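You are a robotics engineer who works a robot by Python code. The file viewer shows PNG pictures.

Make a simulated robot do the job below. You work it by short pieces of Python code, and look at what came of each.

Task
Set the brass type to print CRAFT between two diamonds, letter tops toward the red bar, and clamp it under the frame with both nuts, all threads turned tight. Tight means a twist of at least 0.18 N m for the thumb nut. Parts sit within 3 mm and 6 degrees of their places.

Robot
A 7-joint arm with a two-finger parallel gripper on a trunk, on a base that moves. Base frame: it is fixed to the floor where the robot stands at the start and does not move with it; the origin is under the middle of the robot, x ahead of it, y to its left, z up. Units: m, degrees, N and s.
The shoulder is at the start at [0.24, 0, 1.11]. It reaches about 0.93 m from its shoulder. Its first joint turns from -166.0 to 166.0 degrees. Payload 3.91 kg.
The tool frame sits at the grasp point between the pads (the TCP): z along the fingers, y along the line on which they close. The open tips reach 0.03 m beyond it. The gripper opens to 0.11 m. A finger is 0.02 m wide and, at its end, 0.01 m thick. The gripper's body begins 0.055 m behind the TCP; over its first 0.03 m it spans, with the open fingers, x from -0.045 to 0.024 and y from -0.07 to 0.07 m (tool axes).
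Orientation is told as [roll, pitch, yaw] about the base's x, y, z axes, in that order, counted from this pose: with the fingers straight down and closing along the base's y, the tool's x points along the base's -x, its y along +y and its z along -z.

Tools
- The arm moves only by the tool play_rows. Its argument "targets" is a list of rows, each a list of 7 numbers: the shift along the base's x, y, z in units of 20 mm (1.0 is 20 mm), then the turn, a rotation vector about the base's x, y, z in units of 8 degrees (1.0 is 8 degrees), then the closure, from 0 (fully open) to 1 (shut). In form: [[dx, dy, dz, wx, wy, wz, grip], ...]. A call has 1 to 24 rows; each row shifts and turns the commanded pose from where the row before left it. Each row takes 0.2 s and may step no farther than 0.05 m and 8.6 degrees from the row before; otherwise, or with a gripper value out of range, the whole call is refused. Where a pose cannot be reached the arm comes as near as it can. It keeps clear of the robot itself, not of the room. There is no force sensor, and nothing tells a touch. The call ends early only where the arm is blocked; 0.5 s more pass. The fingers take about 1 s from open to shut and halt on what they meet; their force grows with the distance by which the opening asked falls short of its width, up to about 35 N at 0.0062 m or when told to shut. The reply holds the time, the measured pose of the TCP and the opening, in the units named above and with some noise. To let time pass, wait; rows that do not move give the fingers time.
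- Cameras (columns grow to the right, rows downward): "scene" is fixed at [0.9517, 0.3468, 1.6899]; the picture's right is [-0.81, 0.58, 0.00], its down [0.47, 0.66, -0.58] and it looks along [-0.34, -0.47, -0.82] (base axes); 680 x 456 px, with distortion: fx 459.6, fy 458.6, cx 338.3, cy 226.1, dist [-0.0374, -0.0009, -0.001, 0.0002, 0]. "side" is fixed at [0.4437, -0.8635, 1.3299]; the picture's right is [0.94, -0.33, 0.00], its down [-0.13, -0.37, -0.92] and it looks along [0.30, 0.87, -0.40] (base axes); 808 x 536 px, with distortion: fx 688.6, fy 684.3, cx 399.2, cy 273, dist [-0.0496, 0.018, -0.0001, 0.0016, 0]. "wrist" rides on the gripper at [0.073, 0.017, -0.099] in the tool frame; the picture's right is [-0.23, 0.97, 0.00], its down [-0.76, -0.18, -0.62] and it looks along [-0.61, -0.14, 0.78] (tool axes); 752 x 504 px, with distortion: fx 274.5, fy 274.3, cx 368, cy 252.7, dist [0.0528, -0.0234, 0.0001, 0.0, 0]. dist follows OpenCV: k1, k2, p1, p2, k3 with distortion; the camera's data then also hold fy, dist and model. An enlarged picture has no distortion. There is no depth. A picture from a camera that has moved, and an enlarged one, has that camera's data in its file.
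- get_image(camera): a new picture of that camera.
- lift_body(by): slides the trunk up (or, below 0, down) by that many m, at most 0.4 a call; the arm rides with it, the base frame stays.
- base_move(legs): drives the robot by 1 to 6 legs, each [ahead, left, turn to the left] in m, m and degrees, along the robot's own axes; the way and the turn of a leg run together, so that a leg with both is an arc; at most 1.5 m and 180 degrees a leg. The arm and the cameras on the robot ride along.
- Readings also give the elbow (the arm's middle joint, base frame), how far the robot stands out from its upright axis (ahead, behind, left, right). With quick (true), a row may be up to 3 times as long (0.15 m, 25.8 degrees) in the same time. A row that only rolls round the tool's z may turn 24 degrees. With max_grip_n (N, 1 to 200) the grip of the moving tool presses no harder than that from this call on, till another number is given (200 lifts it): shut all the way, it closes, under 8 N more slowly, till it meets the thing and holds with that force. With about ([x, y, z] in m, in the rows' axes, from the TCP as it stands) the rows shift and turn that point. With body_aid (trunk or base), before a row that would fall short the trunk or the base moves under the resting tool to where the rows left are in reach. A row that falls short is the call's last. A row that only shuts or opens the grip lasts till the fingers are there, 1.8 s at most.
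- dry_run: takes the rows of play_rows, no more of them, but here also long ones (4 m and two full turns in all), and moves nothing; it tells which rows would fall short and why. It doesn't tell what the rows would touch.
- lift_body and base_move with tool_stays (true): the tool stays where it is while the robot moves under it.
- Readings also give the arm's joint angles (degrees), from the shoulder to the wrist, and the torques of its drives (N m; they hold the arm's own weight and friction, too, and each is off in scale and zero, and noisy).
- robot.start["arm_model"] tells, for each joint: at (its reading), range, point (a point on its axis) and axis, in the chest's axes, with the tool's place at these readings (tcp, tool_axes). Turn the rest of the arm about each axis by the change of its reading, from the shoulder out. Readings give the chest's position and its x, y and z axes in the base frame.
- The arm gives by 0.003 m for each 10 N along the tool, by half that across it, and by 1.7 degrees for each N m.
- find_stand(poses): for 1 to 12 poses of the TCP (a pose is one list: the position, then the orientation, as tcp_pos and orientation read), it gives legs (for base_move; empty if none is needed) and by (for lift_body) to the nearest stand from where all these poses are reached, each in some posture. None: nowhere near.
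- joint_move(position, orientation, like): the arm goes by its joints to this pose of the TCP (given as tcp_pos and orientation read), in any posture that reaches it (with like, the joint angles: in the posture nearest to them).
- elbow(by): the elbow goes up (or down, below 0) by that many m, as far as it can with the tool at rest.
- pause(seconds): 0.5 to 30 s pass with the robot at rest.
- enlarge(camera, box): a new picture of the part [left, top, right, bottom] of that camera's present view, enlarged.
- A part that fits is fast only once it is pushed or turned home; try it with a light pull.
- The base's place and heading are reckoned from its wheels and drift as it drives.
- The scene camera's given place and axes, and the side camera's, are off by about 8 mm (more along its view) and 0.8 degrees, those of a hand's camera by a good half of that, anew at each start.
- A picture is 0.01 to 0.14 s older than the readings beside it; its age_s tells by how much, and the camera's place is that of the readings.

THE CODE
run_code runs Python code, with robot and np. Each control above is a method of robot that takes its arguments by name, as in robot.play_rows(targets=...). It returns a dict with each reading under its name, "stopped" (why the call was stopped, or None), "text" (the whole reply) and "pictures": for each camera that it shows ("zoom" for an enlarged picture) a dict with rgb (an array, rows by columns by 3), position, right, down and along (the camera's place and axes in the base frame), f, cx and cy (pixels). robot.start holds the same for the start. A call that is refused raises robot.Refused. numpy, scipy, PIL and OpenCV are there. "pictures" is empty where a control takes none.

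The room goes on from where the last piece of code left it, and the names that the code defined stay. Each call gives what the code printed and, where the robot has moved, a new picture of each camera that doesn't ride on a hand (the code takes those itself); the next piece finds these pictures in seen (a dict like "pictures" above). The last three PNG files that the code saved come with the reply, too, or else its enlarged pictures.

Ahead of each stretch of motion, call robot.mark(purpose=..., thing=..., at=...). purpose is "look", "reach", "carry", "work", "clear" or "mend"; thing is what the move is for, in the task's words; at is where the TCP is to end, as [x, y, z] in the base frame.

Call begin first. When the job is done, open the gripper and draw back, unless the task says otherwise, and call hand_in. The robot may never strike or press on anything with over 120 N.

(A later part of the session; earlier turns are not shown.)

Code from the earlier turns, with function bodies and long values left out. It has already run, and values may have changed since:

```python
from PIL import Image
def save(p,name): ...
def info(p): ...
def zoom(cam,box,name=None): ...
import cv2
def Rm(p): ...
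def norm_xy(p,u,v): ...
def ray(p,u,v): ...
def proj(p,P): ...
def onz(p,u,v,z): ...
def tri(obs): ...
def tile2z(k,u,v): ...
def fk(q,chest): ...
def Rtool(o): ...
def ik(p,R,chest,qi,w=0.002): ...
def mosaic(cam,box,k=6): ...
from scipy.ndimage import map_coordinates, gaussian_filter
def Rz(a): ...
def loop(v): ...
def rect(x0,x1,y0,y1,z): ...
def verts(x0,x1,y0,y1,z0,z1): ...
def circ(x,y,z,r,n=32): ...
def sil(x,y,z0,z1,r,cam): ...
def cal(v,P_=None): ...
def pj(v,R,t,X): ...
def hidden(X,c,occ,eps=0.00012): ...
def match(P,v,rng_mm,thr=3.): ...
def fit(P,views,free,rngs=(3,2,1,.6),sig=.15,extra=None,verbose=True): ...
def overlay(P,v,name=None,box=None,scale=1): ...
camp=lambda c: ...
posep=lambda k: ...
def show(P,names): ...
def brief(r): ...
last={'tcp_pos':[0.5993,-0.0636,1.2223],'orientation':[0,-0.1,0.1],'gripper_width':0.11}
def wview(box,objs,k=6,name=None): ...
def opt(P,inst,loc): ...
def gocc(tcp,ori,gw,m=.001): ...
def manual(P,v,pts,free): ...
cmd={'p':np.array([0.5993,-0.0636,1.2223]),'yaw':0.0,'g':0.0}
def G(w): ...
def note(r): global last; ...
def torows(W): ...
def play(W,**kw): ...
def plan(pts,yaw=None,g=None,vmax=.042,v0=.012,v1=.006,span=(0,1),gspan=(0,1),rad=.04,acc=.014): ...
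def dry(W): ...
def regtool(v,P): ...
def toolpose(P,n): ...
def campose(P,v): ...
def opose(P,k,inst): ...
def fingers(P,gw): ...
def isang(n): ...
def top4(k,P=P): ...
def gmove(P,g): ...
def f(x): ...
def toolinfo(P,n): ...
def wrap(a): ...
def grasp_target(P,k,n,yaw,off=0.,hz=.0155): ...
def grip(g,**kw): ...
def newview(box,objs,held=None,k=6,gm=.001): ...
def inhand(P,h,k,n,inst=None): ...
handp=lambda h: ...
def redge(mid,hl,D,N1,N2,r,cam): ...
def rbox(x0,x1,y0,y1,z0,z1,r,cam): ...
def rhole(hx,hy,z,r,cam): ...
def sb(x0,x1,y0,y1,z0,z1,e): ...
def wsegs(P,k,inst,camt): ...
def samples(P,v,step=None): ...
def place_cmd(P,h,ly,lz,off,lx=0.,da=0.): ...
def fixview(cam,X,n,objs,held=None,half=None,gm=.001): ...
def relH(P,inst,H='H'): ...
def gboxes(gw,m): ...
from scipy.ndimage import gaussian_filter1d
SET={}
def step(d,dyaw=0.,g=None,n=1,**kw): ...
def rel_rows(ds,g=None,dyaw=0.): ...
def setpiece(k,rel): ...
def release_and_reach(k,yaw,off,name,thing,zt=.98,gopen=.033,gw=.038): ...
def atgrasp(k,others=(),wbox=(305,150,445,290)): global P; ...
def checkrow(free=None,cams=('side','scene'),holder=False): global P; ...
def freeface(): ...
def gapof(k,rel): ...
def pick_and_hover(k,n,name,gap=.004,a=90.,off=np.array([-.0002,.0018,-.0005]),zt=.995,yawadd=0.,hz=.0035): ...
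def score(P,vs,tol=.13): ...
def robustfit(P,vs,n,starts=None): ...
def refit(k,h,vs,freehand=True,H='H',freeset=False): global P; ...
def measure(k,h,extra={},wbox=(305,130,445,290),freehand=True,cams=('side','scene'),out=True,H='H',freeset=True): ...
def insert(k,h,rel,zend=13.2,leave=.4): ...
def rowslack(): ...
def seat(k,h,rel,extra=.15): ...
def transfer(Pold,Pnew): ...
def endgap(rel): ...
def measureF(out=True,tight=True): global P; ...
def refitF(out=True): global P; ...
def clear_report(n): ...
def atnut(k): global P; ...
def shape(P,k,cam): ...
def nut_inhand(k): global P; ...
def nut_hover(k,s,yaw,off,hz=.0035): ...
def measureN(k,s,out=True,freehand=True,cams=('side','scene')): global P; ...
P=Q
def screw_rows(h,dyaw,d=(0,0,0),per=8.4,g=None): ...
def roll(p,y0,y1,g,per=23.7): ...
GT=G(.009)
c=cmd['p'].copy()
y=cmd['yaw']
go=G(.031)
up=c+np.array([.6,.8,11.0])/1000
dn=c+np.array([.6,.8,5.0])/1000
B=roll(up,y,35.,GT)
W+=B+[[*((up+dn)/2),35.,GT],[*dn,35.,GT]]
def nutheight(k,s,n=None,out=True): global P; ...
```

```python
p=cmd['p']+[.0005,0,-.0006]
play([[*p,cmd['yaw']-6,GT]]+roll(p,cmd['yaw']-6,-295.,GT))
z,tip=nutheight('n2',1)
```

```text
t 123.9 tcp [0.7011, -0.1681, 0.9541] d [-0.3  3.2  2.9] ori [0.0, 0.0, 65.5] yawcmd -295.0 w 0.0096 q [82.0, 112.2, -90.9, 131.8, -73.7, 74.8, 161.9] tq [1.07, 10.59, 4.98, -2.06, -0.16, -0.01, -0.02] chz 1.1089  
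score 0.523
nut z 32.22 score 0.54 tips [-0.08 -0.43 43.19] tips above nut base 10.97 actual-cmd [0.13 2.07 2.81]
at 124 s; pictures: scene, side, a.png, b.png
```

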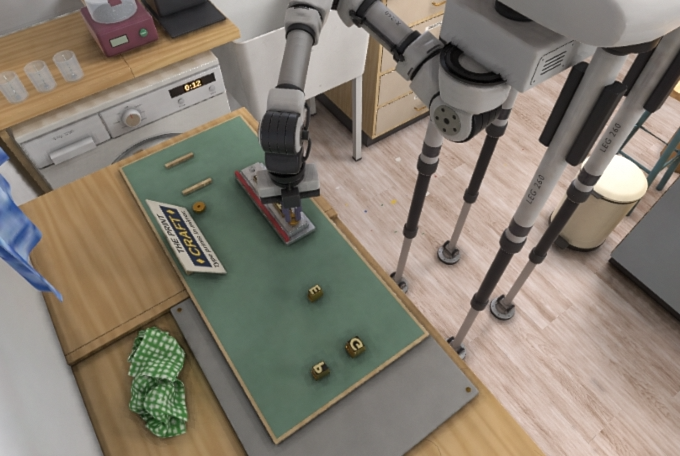

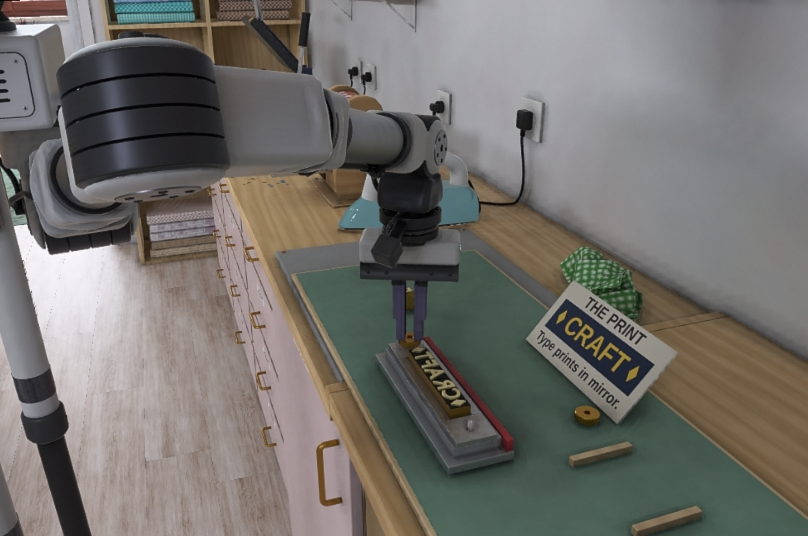

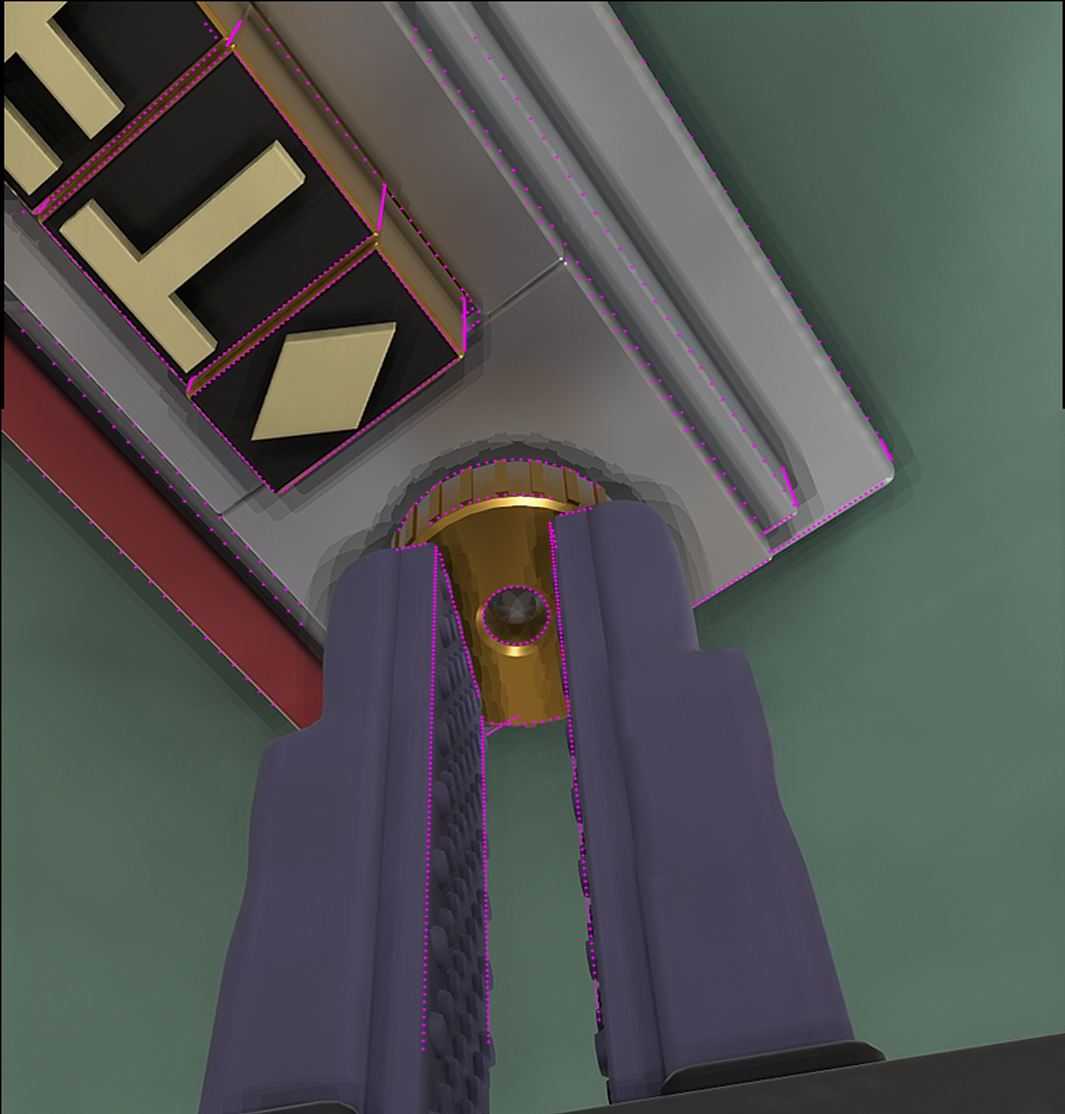

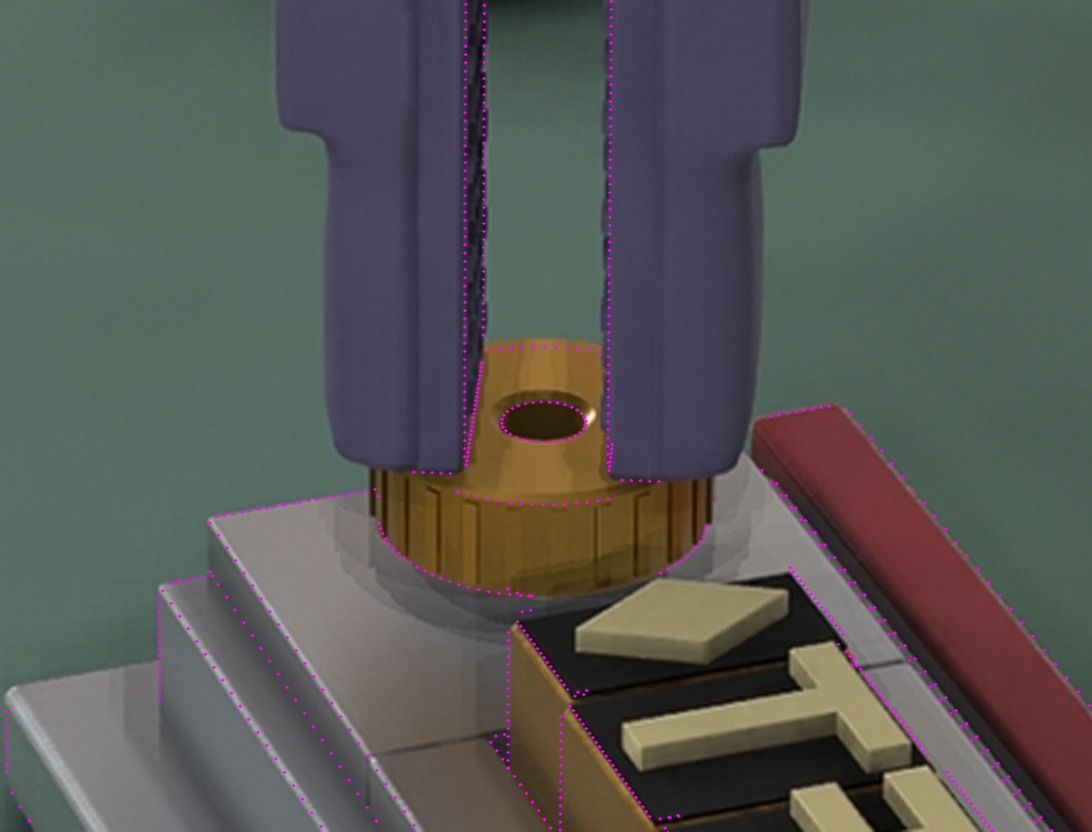

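```python
def stroke(y0,y1,sink=.93,dxy=(0,0),lift=5.5):
    c=cmd['p'].copy(); y=cmd['yaw']; up=c+np.array([dxy[0],dxy[1],lift])/1000; dn=up-[0,0,(lift+sink)/1000]
    play([[*up,y,GT]]+roll(up,y,y0,GT,23.95)+[[*dn,y0,GT]])
    play(roll(dn,y0,y1,GT,23.95))
for i in range(3):
    stroke(37.3,-297.3,dxy=(.2,.2) if i==0 else (0,0))
    z,tip=nutheight('n2',1)
```

```text
t 127.3 tcp [0.7022, -0.1678, 0.9541] d [0.6 3.3 3.8] ori [0.0, -0.1, 37.8] yawcmd 37.3 w 0.0093 q [80.2, 89.2, -80.8, 131.7, -84.5, 97.4, -165.9] tq [1.24, 9.8, 4.3, 0.13, 0.46, 0.12, -0.12] chz 1.1086  
t 130.6 tcp [0.701, -0.1687, 0.953] d [-0.6  2.4  2.7] ori [-0.1, 0.0, 63.3] yawcmd -297.3 w 0.0096 q [81.6, 107.1, -90.2, 132.0, -77.3, 78.5, 165.9] tq [1.34, 10.98, 6.23, -1.38, -0.21, -0.11, -0.1] chz 1.1171  
score 0.54
nut z 31.3 score 0.59 tips [-0.04  0.07 42.44] tips above nut base 11.14 actual-cmd [-0.17  2.48  2.98]
t 134.1 tcp [0.7022, -0.1685, 0.9538] d [0.6 2.6 4.4] ori [0.0, -0.3, 37.9] yawcmd 37.3 w 0.0095 q [80.3, 88.9, -81.8, 131.9, -85.3, 96.6, -166.1] tq [1.9, 10.2, 3.62, -0.08, 0.06, 0.58, -0.11] chz 1.1138  
t 137.3 tcp [0.7024, -0.1703, 0.9523] d [0.8 0.8 2.9] ori [0.0, 0.2, 63.1] yawcmd -297.3 w 0.0095 q [81.2, 103.0, -88.8, 131.9, -79.5, 82.6, 167.0] tq [-0.45, 10.78, 5.48, -1.48, -0.1, -0.6, -0.03] chz 1.1171  
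score 0.549
nut z 30.39 score 0.6 tips [ 0.41 -0.24 41.73] tips above nut base 11.35 actual-cmd [0.37 2.3  3.21]
t 140.8 tcp [0.7021, -0.1687, 0.9524] d [0.5 2.4 4. ] ori [0.0, -0.1, 37.8] yawcmd 37.3 w 0.0095 q [79.9, 87.5, -80.9, 131.8, -85.8, 98.3, -165.7] tq [0.81, 11.22, 5.48, -0.36, -0.1, 0.05, -0.01] chz 1.1124  
t 144.3 tcp [0.7018, -0.1696, 0.9511] d [0.2 1.5 2.7] ori [-0.1, 0.2, 63.1] yawcmd -297.3 w 0.0096 q [81.5, 104.3, -89.0, 131.9, -78.8, 81.5, 166.6] tq [0.06, 10.37, 5.48, -1.63, -0.08, -0.48, -0.05] chz 1.1164  
score 0.546
nut z 29.48 score 0.54 tips [ 0.21 -1.03 40.58] tips above nut base 11.11 actual-cmd [0.11 1.44 2.99]
at 144 s; pictures: scene, side, a.png, b.png
```

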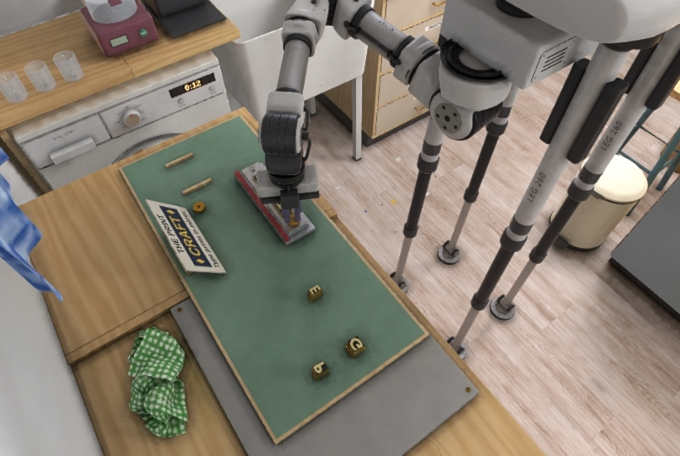

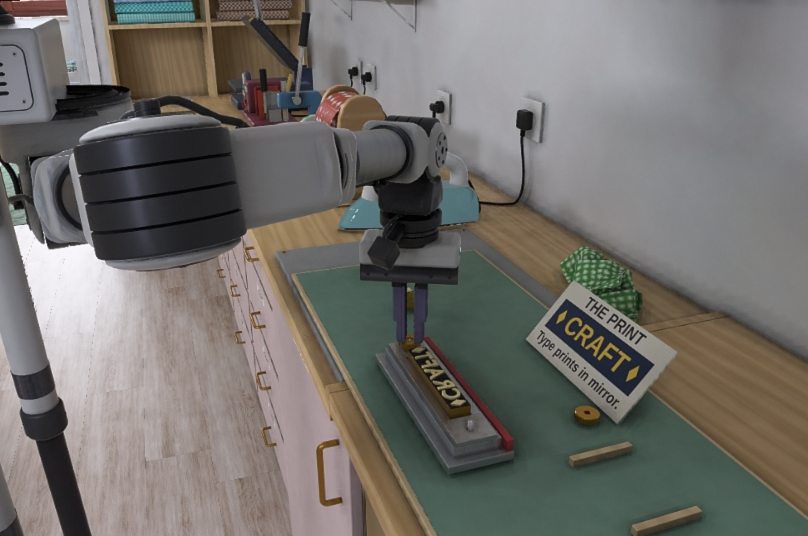

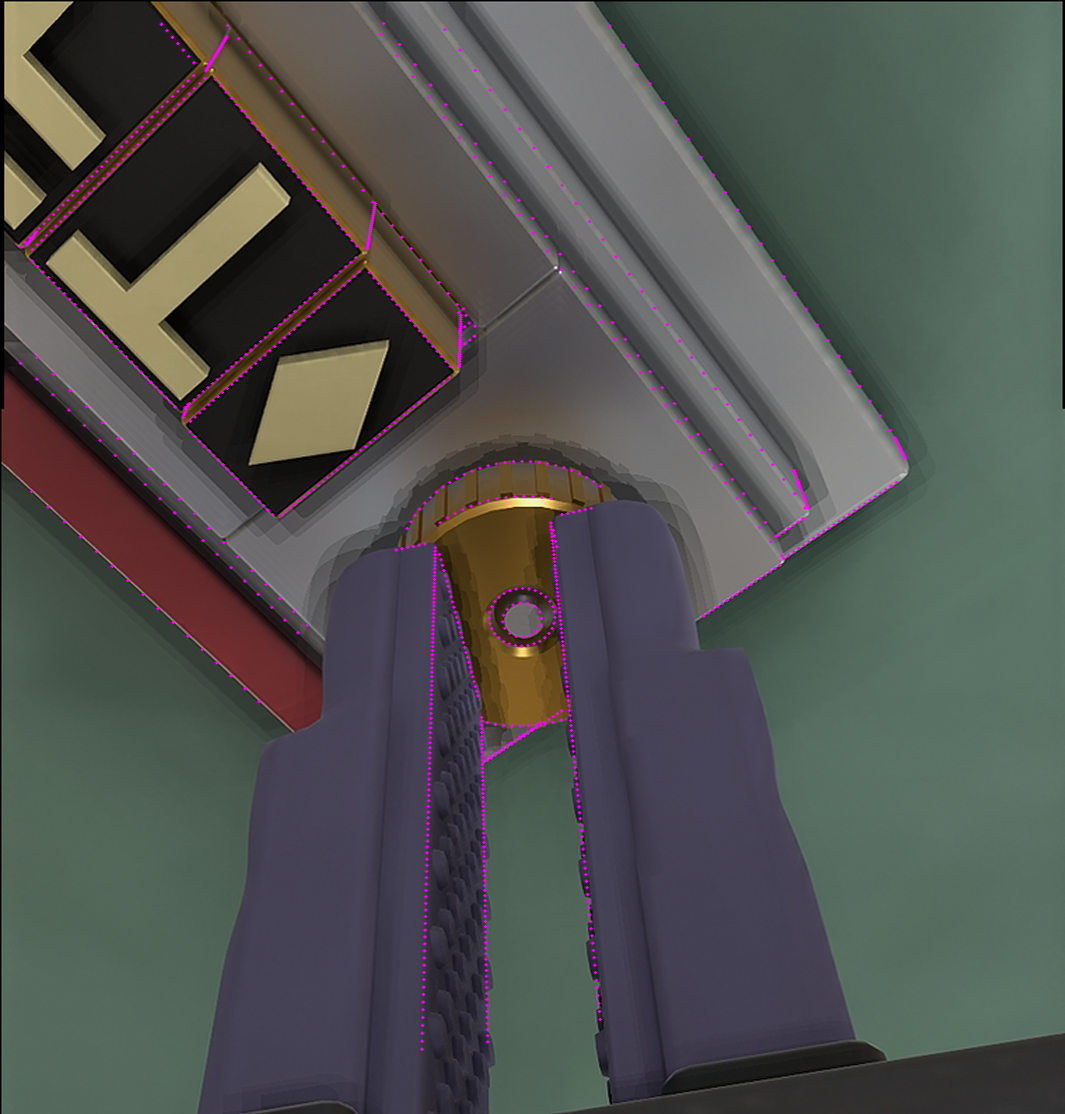

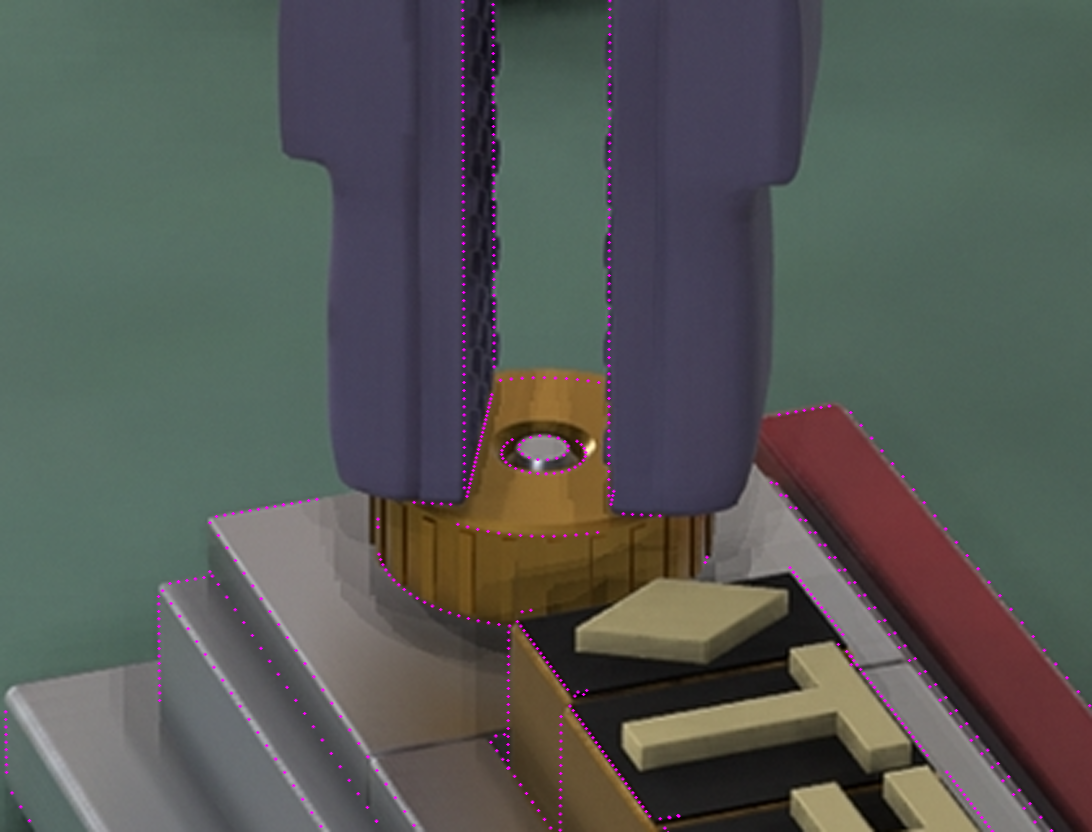

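```python
import inspect
robot.mark(purpose='work',thing='first nut',at=(cmd['p']-[0,0,.0006]).tolist())
stroke(35.,-238.,sink=.6)
print({k:last[k] for k in ('tcp_pos','orientation','joint angles','joint torques','gripper_width')})
nutheight('n2',1)
```

```text
t 147.7 tcp [0.7011, -0.1662, 0.9515] d [-0.5  4.9  3.7] ori [0.3, 0.0, 35.6] yawcmd 35.0 w 0.0095 q [80.2, 89.2, -82.3, 131.8, -85.2, 96.2, -163.7] tq [1.16, 10.8, 5.97, -1.12, -0.02, 0.12, -0.07] chz 1.116  
t 150.5 tcp [0.7013, -0.1696, 0.9516] d [-0.3  1.5  3.8] ori [-0.1, 0.1, 122.3] yawcmd -238.0 w 0.0095 q [81.7, 104.3, -88.9, 132.0, -78.6, 81.3, 107.5] tq [1.11, 10.66, 5.01, -1.13, -0.02, -0.18, -0.06] chz 1.1141  
{'tcp_pos': [0.7013, -0.1696, 0.9516], 'orientation': [-0.1, 0.1, 122.3], 'joint angles': [81.7, 104.3, -88.9, 132.0, -78.6, 81.3, 107.5], 'joint torques': [1.11, 10.66, 5.01, -1.13, -0.02, -0.18, -0.06], 'gripper_width': 0.0095}
score 0.497
nut z 29.41 score 0.66 tips [-0.53 -0.15 40.19] tips above nut base 10.77 actual-cmd [-0.6   2.05  3.19]
at 150 s; pictures: scene, side, a.png, b.png
```

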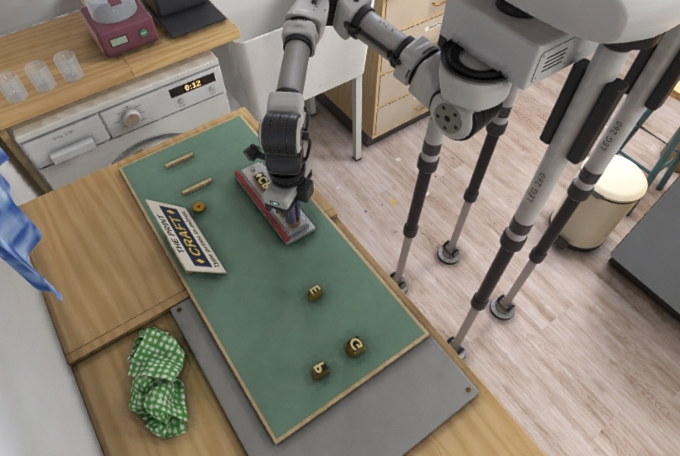

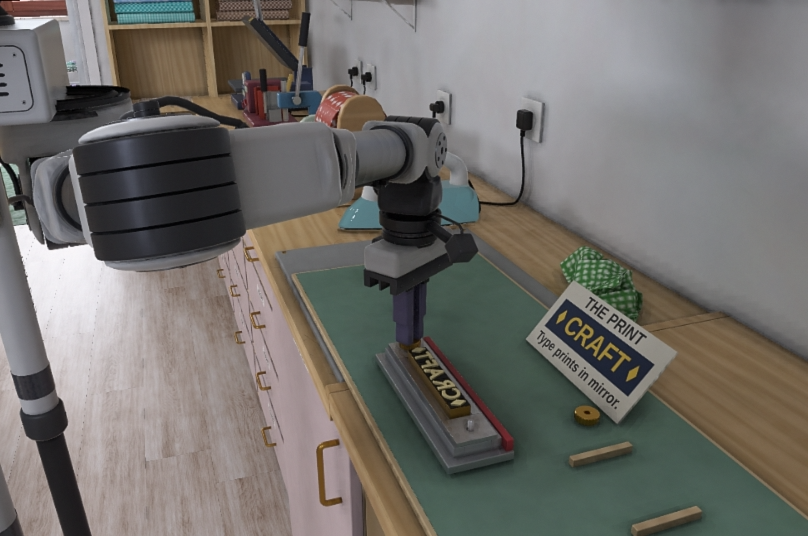

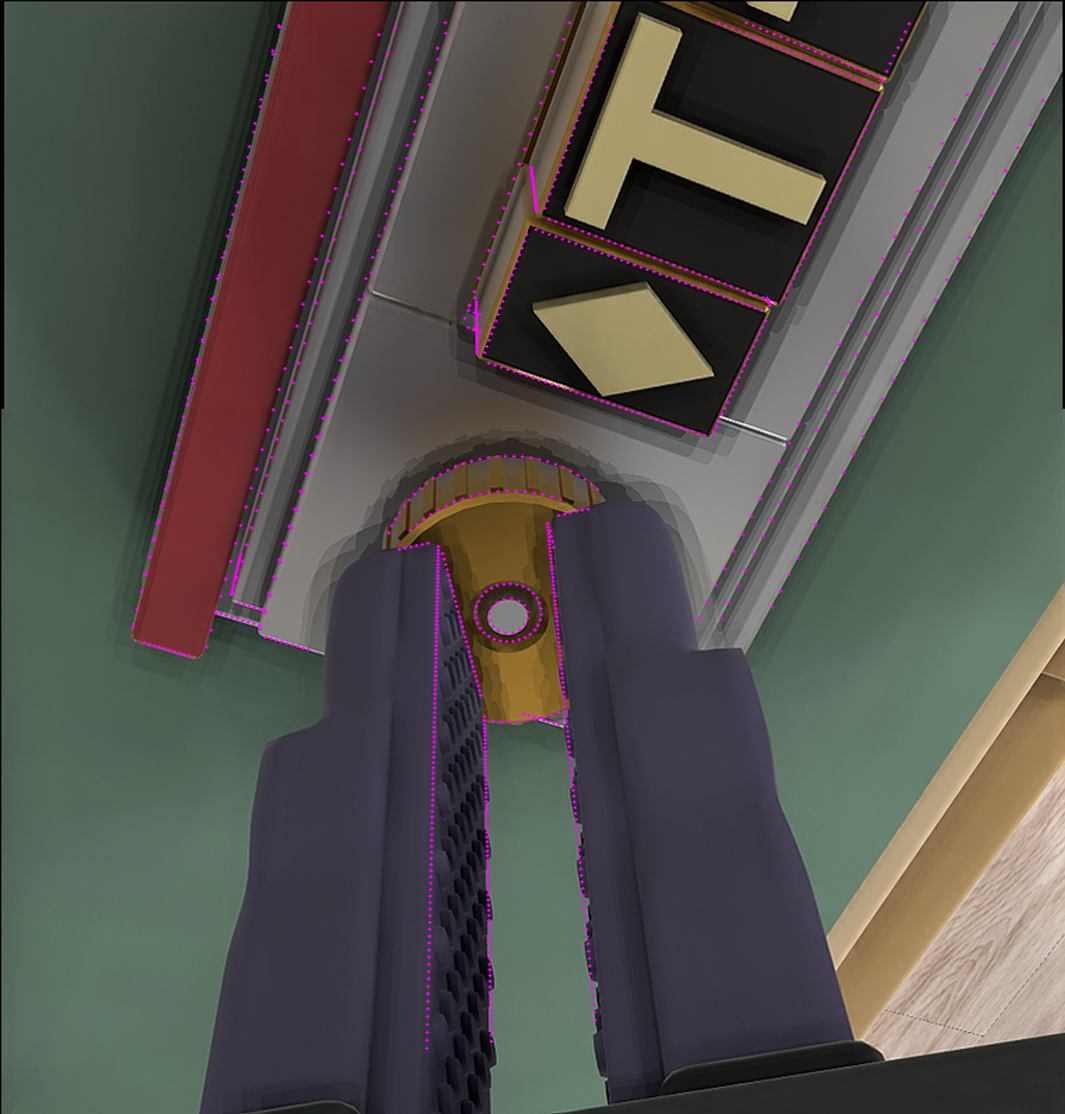

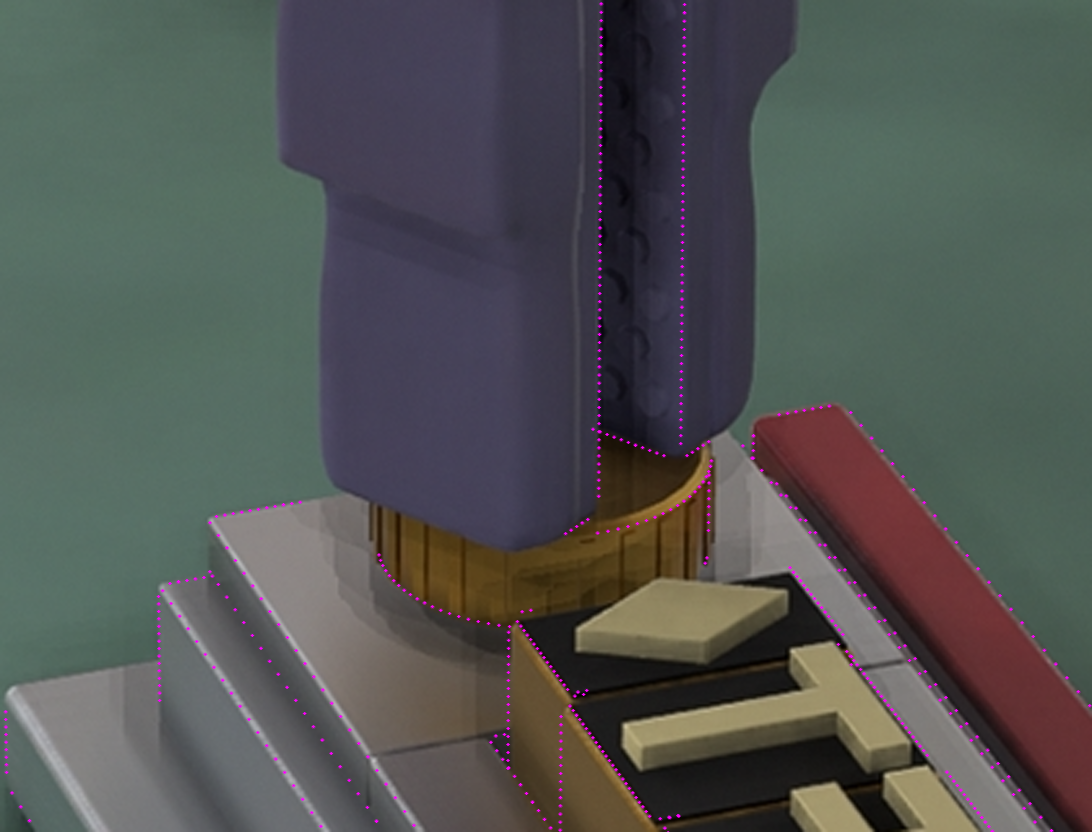

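```python
def sample(n=8):
    T=[];Y=[];Q=[];Wd=[];Pp=[]
    for i in range(n):
        r=robot.get_image(camera='scene')
        if 'joint torques' not in r: print(r.keys()); return
        T.append(r['joint torques']);Y.append(r['orientation']);Q.append(r['joint angles']);Wd.append(r['gripper_width']);Pp.append(r['tcp_pos'])
    T=np.array(T);Y=np.array(Y);Q=np.array(Q)
    lag=((Y[:,2]-cmd['yaw']+180)%360-180)
    print('t',r['time'],'tq7 %.3f +- %.3f'%(T[:,6].mean(),T[:,6].std()),'yaw lag %.2f +- %.2f'%(lag.mean(),lag.std()),'q7 %.2f'%Q[:,6].mean(),'w %.4f'%np.mean(Wd),'tq',np.round(T.mean(0),2),'d',np.round((np.mean(Pp,0)-cmd['p'])*1000,2))
    return T[:,6].mean(),lag.mean()
sample(6)
print(SET)
for k,i in SET.items(): print(k,np.round(relH(P,i)[0],2) if False else [round(P[i+s]*1000,2) for s in('_x','_y','_z') if i+s in P])
print({q:round(v*1000,2) for q,v in P.items() if q.startswith('H_') and not isang(q)})
print([q for q in P if not q[0]=='w' and '_' not in q])
```

```text
dict_keys(['stopped', 'text', 'taken', 'pictures'])
{'D2': 'sD2', 'T': 'sT', 'F': 'sF', 'A': 'sA', 'R': 'sR', 'C': 'sC', 'D1': 'sD1', 'Fr': 'sFr'}
D2 [701.6, -198.22, 12.55]
T [700.91, -214.31, 12.55]
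F [701.28, -231.41, 12.55]
A [701.2, -252.44, 12.55]
R [701.02, -275.93, 12.55]
C [700.59, -297.64, 12.55]
D1 [700.56, -314.32, 12.55]
Fr [701.09, -256.59, 24.28]
{'H_x': 701.46, 'H_y': -256.81, 'H_zb': 12.55, 'H_zt': 23.93, 'H_sl': 129.53, 'H_sw': 28.89, 'H_bl': 209.96, 'H_bw': 51.89, 'H_pl': 229.61, 'H_pw': 71.9, 'H_px': 0.0, 'H_sd': 175.82, 'H_sr': 2.92, 'H_sh': 16.25, 'H_r0': 27.0, 'H_r1': 35.28, 'H_rl': 225.54, 'H_rz': 25.24, 'H_r': 0.4, 'H_z0': 1.77, 'H_zp': 11.71, 'H_r2': 1.6, 'H_st': 1.93}
['zm', 'bd', 'fd', 'fh', 'ph']
at 150 s; pictures: none, as the robot has not moved
```

```python
c=cmd['p'].copy(); up=c+[0,0,.0052]; dn=np.array([c[0]+.0002,c[1]+.0002,.9434]); g31=G(.032)
robot.mark(purpose='reach',thing='first nut',at=dn.tolist())
play([[*up,-238.,GT],[*up,-243.,GT],[*up,-243.,g31],[*((up+dn)/2),-243.,g31],[*dn,-243.,g31]])
nutheight('n2',1)
r=robot.dry_run(targets=[[0,0,0,0,0,0,g31]]); print(r.keys())
```

```text
t 152.2 tcp [0.7006, -0.1686, 0.9438] d [-1.2  2.3  0.4] ori [0.1, 0.1, 117.4] yawcmd -243.0 w 0.0317 q [81.3, 104.3, -90.3, 132.3, -79.4, 80.3, 112.7] tq [1.31, 11.04, 7.41, -1.58, -0.15, -0.01, -0.01] chz 1.1138  
score 0.518
nut z 29.49 score 0.58 tips [-0.28  1.13 32.12] tips above nut base 2.64 actual-cmd [-0.5   3.19 -0.43]
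dict_keys(['stopped', 'text', 'every row is in reach', 'pictures'])
at 152 s; pictures: scene, side, a.png, b.png
```

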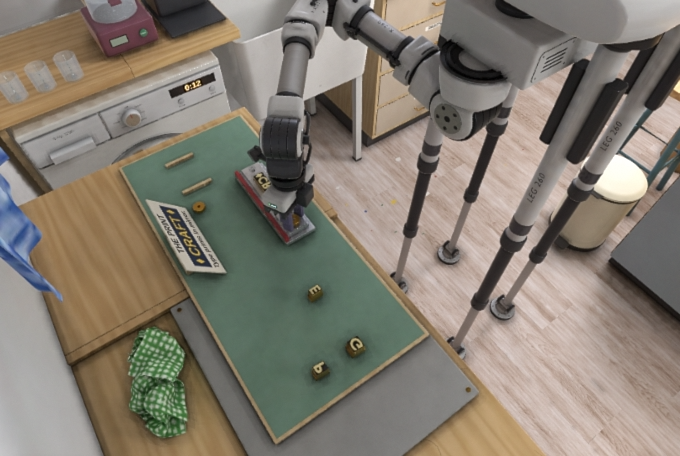

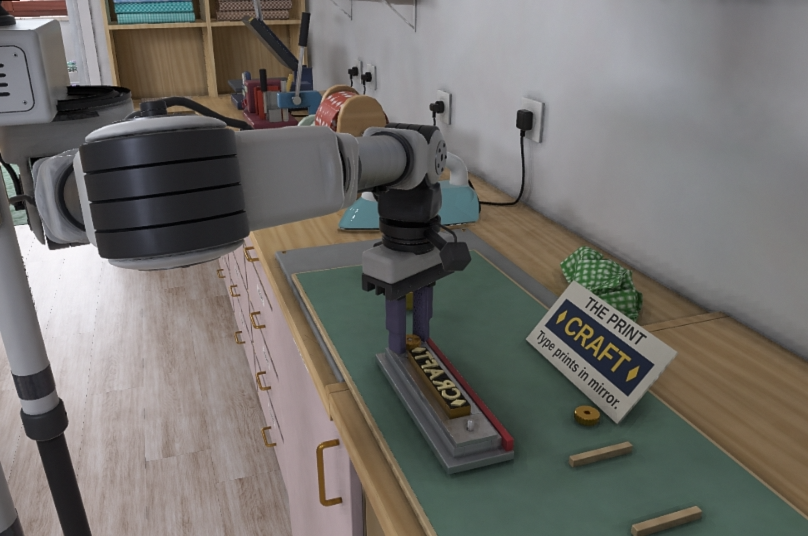

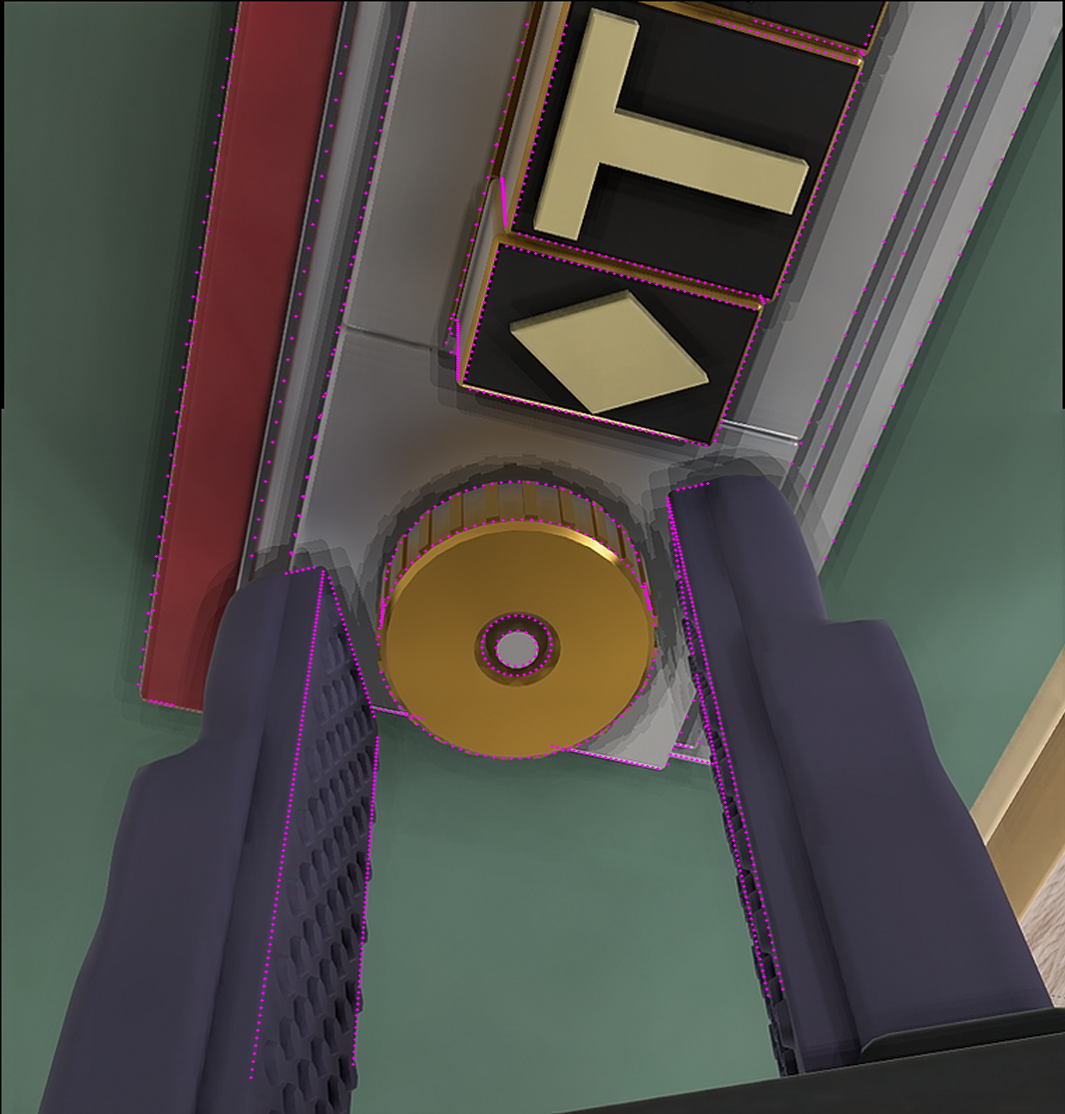

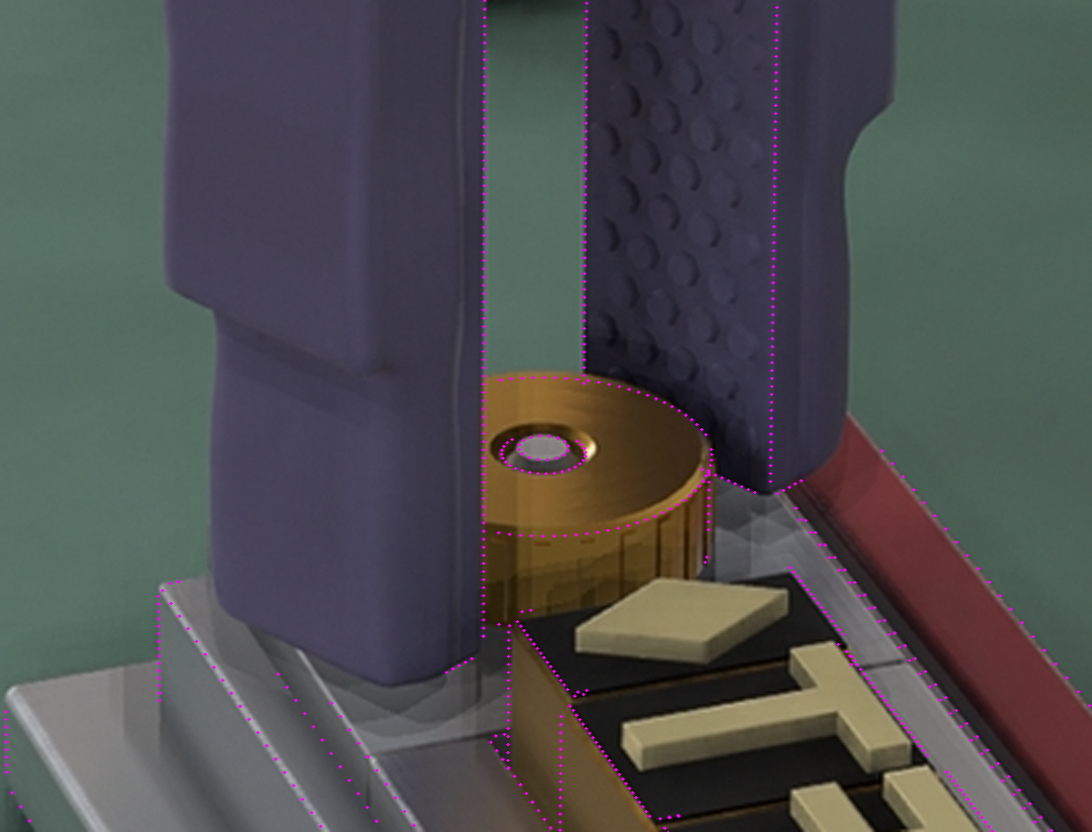

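```python
robot.mark(purpose='work',thing='first nut',at=cmd['p'].tolist())
play(rel_rows([(.3,-.6,.3)]))
grip(1.,max_grip_n=20)
def tilt():
    nutheight.k=None
def vyaw(k,s):
    z,tip=nutheight(k,s,out=True); n=measure.vs[0]['id']; Rt,tt=toolpose(P,n)
    y=np.degrees(np.arctan2(-Rt[0,1],Rt[1,1])); lag=(y-cmd['yaw']+180)%360-180
    print('vision yaw lag %.2f'%lag,'tq7',last['joint torques'][6]); return lag
vyaw('n2',1); imA=measure.vs[0]
play(screw_rows(None,-12.,per=6.))
vyaw('n2',1); imB=measure.vs[0]
```

```text
t 152.6 tcp [0.7017, -0.1676, 0.9421] d [-0.4  3.9 -1.6] ori [0.1, 0.1, 117.4] yawcmd -243.0 w 0.0317 q [81.1, 104.3, -90.3, 132.0, -79.4, 80.3, 112.7] tq [0.95, 11.35, 7.37, -1.8, -0.06, 0.1, -0.1] chz 1.1138  
t 153.9 tcp [0.7017, -0.1683, 0.9433] d [-0.4  3.2 -0.4] ori [0.2, -0.3, 117.3] yawcmd -243.0 w 0.025 q [81.2, 104.3, -90.4, 132.0, -79.2, 80.4, 112.6] tq [0.55, 11.23, 8.5, -2.72, -0.57, -0.66, -0.12] chz 1.1138  
score 0.539
nut z 29.6 score 0.57 tips [-0.33  1.08 31.98] tips above nut base 2.38 actual-cmd [-0.68  3.64 -0.87]
vision yaw lag 0.18 tq7 -0.12
t 154.6 tcp [0.7013, -0.1691, 0.9426] d [-0.8  2.4 -1.1] ori [0.2, 0.1, 105.7] yawcmd -255.0 w 0.0254 q [81.4, 105.0, -90.0, 132.0, -78.7, 80.2, 124.0] tq [1.19, 12.02, 8.47, -2.25, -0.12, -0.36, 0.08] chz 1.1115  
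score 0.522
nut z 29.44 score 0.51 tips [ 0.34 -0.28 32.09] tips above nut base 2.65 actual-cmd [-0.08  2.4  -0.76]
vision yaw lag 0.93 tq7 0.08
at 155 s; pictures: scene, side, a.png, b.png
```

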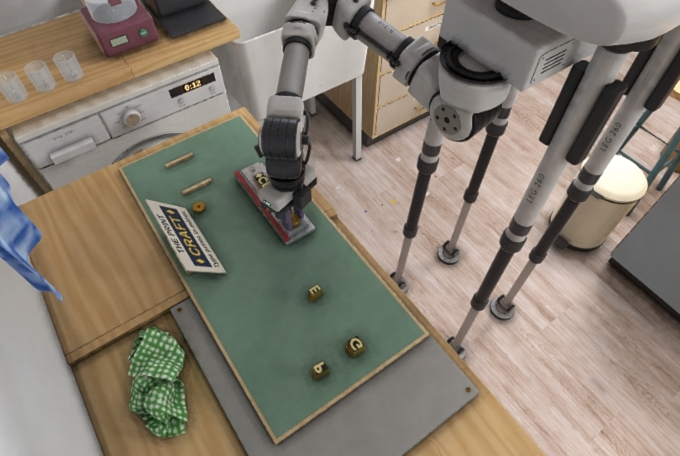

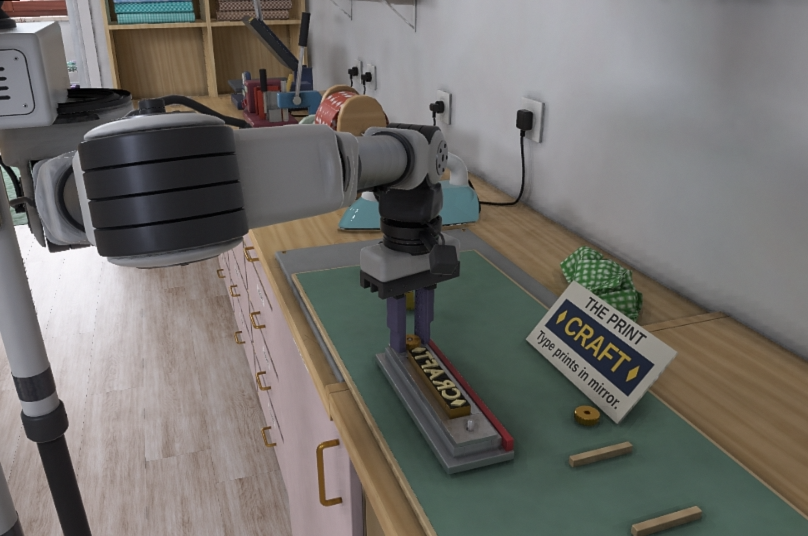

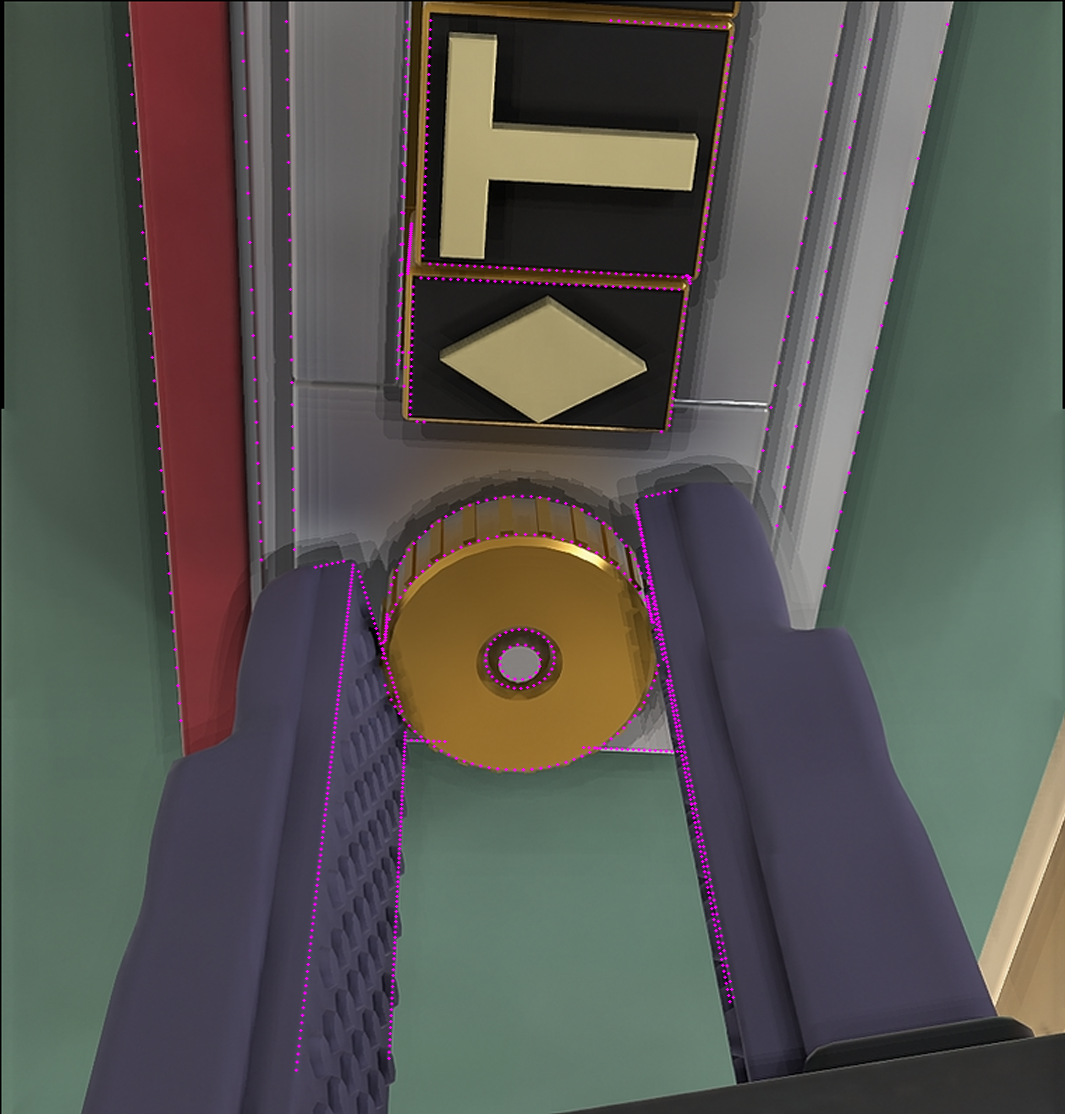

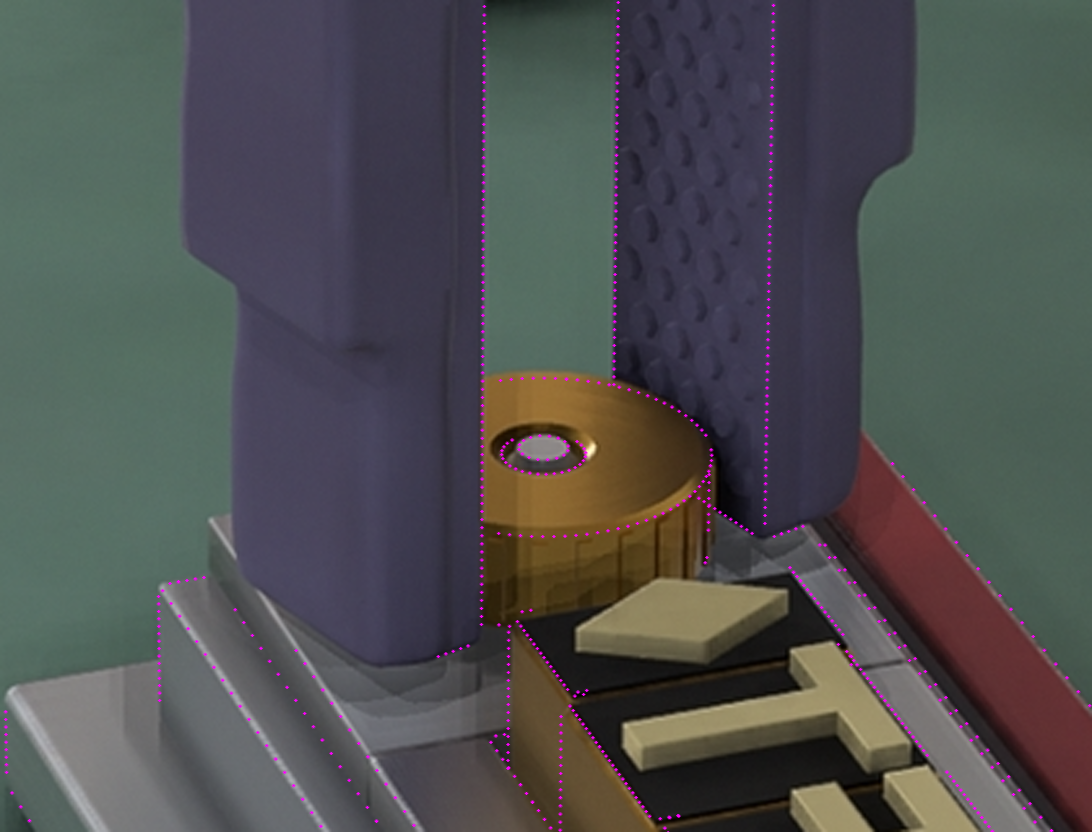

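```python
def knurl(v,k,zrel=(.0035,.0085),half=45,r=.013):
    R,t=campose(P,v); inst='t'+k; C=np.array([P[inst+'_x'],P[inst+'_y'],P['zm']+P[inst+'_z']])
    a0=np.degrees(np.arctan2(t[1]-C[1],t[0]-C[0])); A=np.arange(round(a0)-half,round(a0)+half,.2); Z=np.linspace(*zrel,25)
    X=C+np.stack([r*np.cos(np.radians(A))[None]+0*Z[:,None],r*np.sin(np.radians(A))[None]+0*Z[:,None],Z[:,None]+0*A[None]],-1)
    u=pj(v,R,t,X); g=v['rgb'].astype(float).mean(2); S=map_coordinates(g,[u[...,1],u[...,0]],order=1)
    p=S.mean(0); p=gaussian_filter1d(p,2)-gaussian_filter1d(p,15)
    idx=[i for i in range(8,len(p)-8) if p[i]==p[i-8:i+9].min() and p[i]<-1.5]
    return A,S,np.round(A[idx],1)
rows=[]
for v in (imA,imB,measure.vs[1]):
    A,S,m=knurl(v,'n2'); print(m, np.round(m%15,1)); rows.append(cv2.resize(np.clip(S*1.6,0,255).astype(np.uint8),(900,120)))
Image.fromarray(np.vstack(rows)).save('a.png')
```

```text
[-113.2 -107.8  -97.4  -92.6  -81.6  -77.6  -65.6  -63.4  -52.2  -47.4  -37.   -31.6] [ 6.8 12.2  7.6 12.4  8.4 12.4  9.4 11.6  7.8 12.6  8.  13.4]
[-123.6 -108.6  -97.6  -93.4  -82.2  -68.2  -63.6  -53.   -47.8] [11.4 11.4  7.4 11.6  7.8  6.8 11.4  7.  12.2]
[-145.4 -128.8 -120.2 -115.2 -108.4  -94.2  -83.6  -68.4] [ 4.6  6.2 14.8  4.8 11.6 10.8  6.4  6.6]
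at 155 s; pictures: a.png
```

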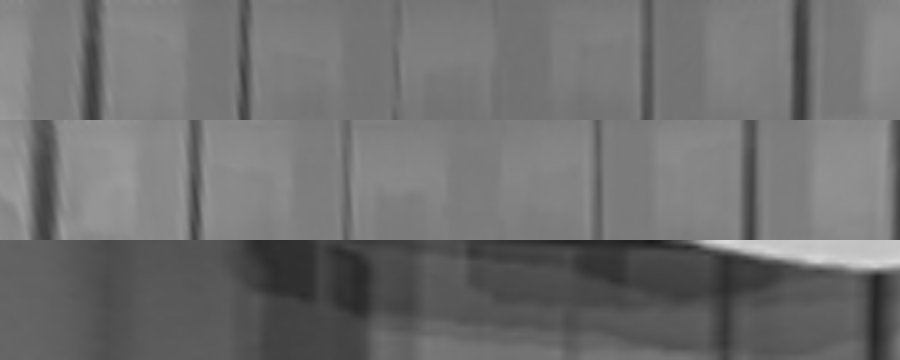

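```python
def sample(n=4):
    T=[];Y=[]
    for i in range(n):
        r=robot.pause(seconds=.5); T.append(r['joint torques']); Y.append(r['orientation'][2])
    T=np.array(T); lag=((np.array(Y)-cmd['yaw']+180)%360-180)
    print('t',r['time'],'tq7',T[:,6],'mean %.3f'%T[:,6].mean(),'lag',np.round(lag,2),'q7',r['joint angles'][6]); return T[:,6].mean()
sample(4)
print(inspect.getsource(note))
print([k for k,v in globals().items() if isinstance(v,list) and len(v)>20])
```

```text
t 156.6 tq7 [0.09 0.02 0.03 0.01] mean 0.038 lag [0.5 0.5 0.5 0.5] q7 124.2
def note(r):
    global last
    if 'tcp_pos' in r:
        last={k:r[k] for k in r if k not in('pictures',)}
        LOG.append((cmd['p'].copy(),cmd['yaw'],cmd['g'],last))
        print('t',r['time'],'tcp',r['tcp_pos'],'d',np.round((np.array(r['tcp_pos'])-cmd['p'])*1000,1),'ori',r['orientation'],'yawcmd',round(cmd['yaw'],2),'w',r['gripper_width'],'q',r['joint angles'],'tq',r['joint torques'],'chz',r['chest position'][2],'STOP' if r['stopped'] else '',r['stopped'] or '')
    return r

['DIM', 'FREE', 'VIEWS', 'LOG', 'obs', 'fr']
at 157 s; pictures: scene, side
```

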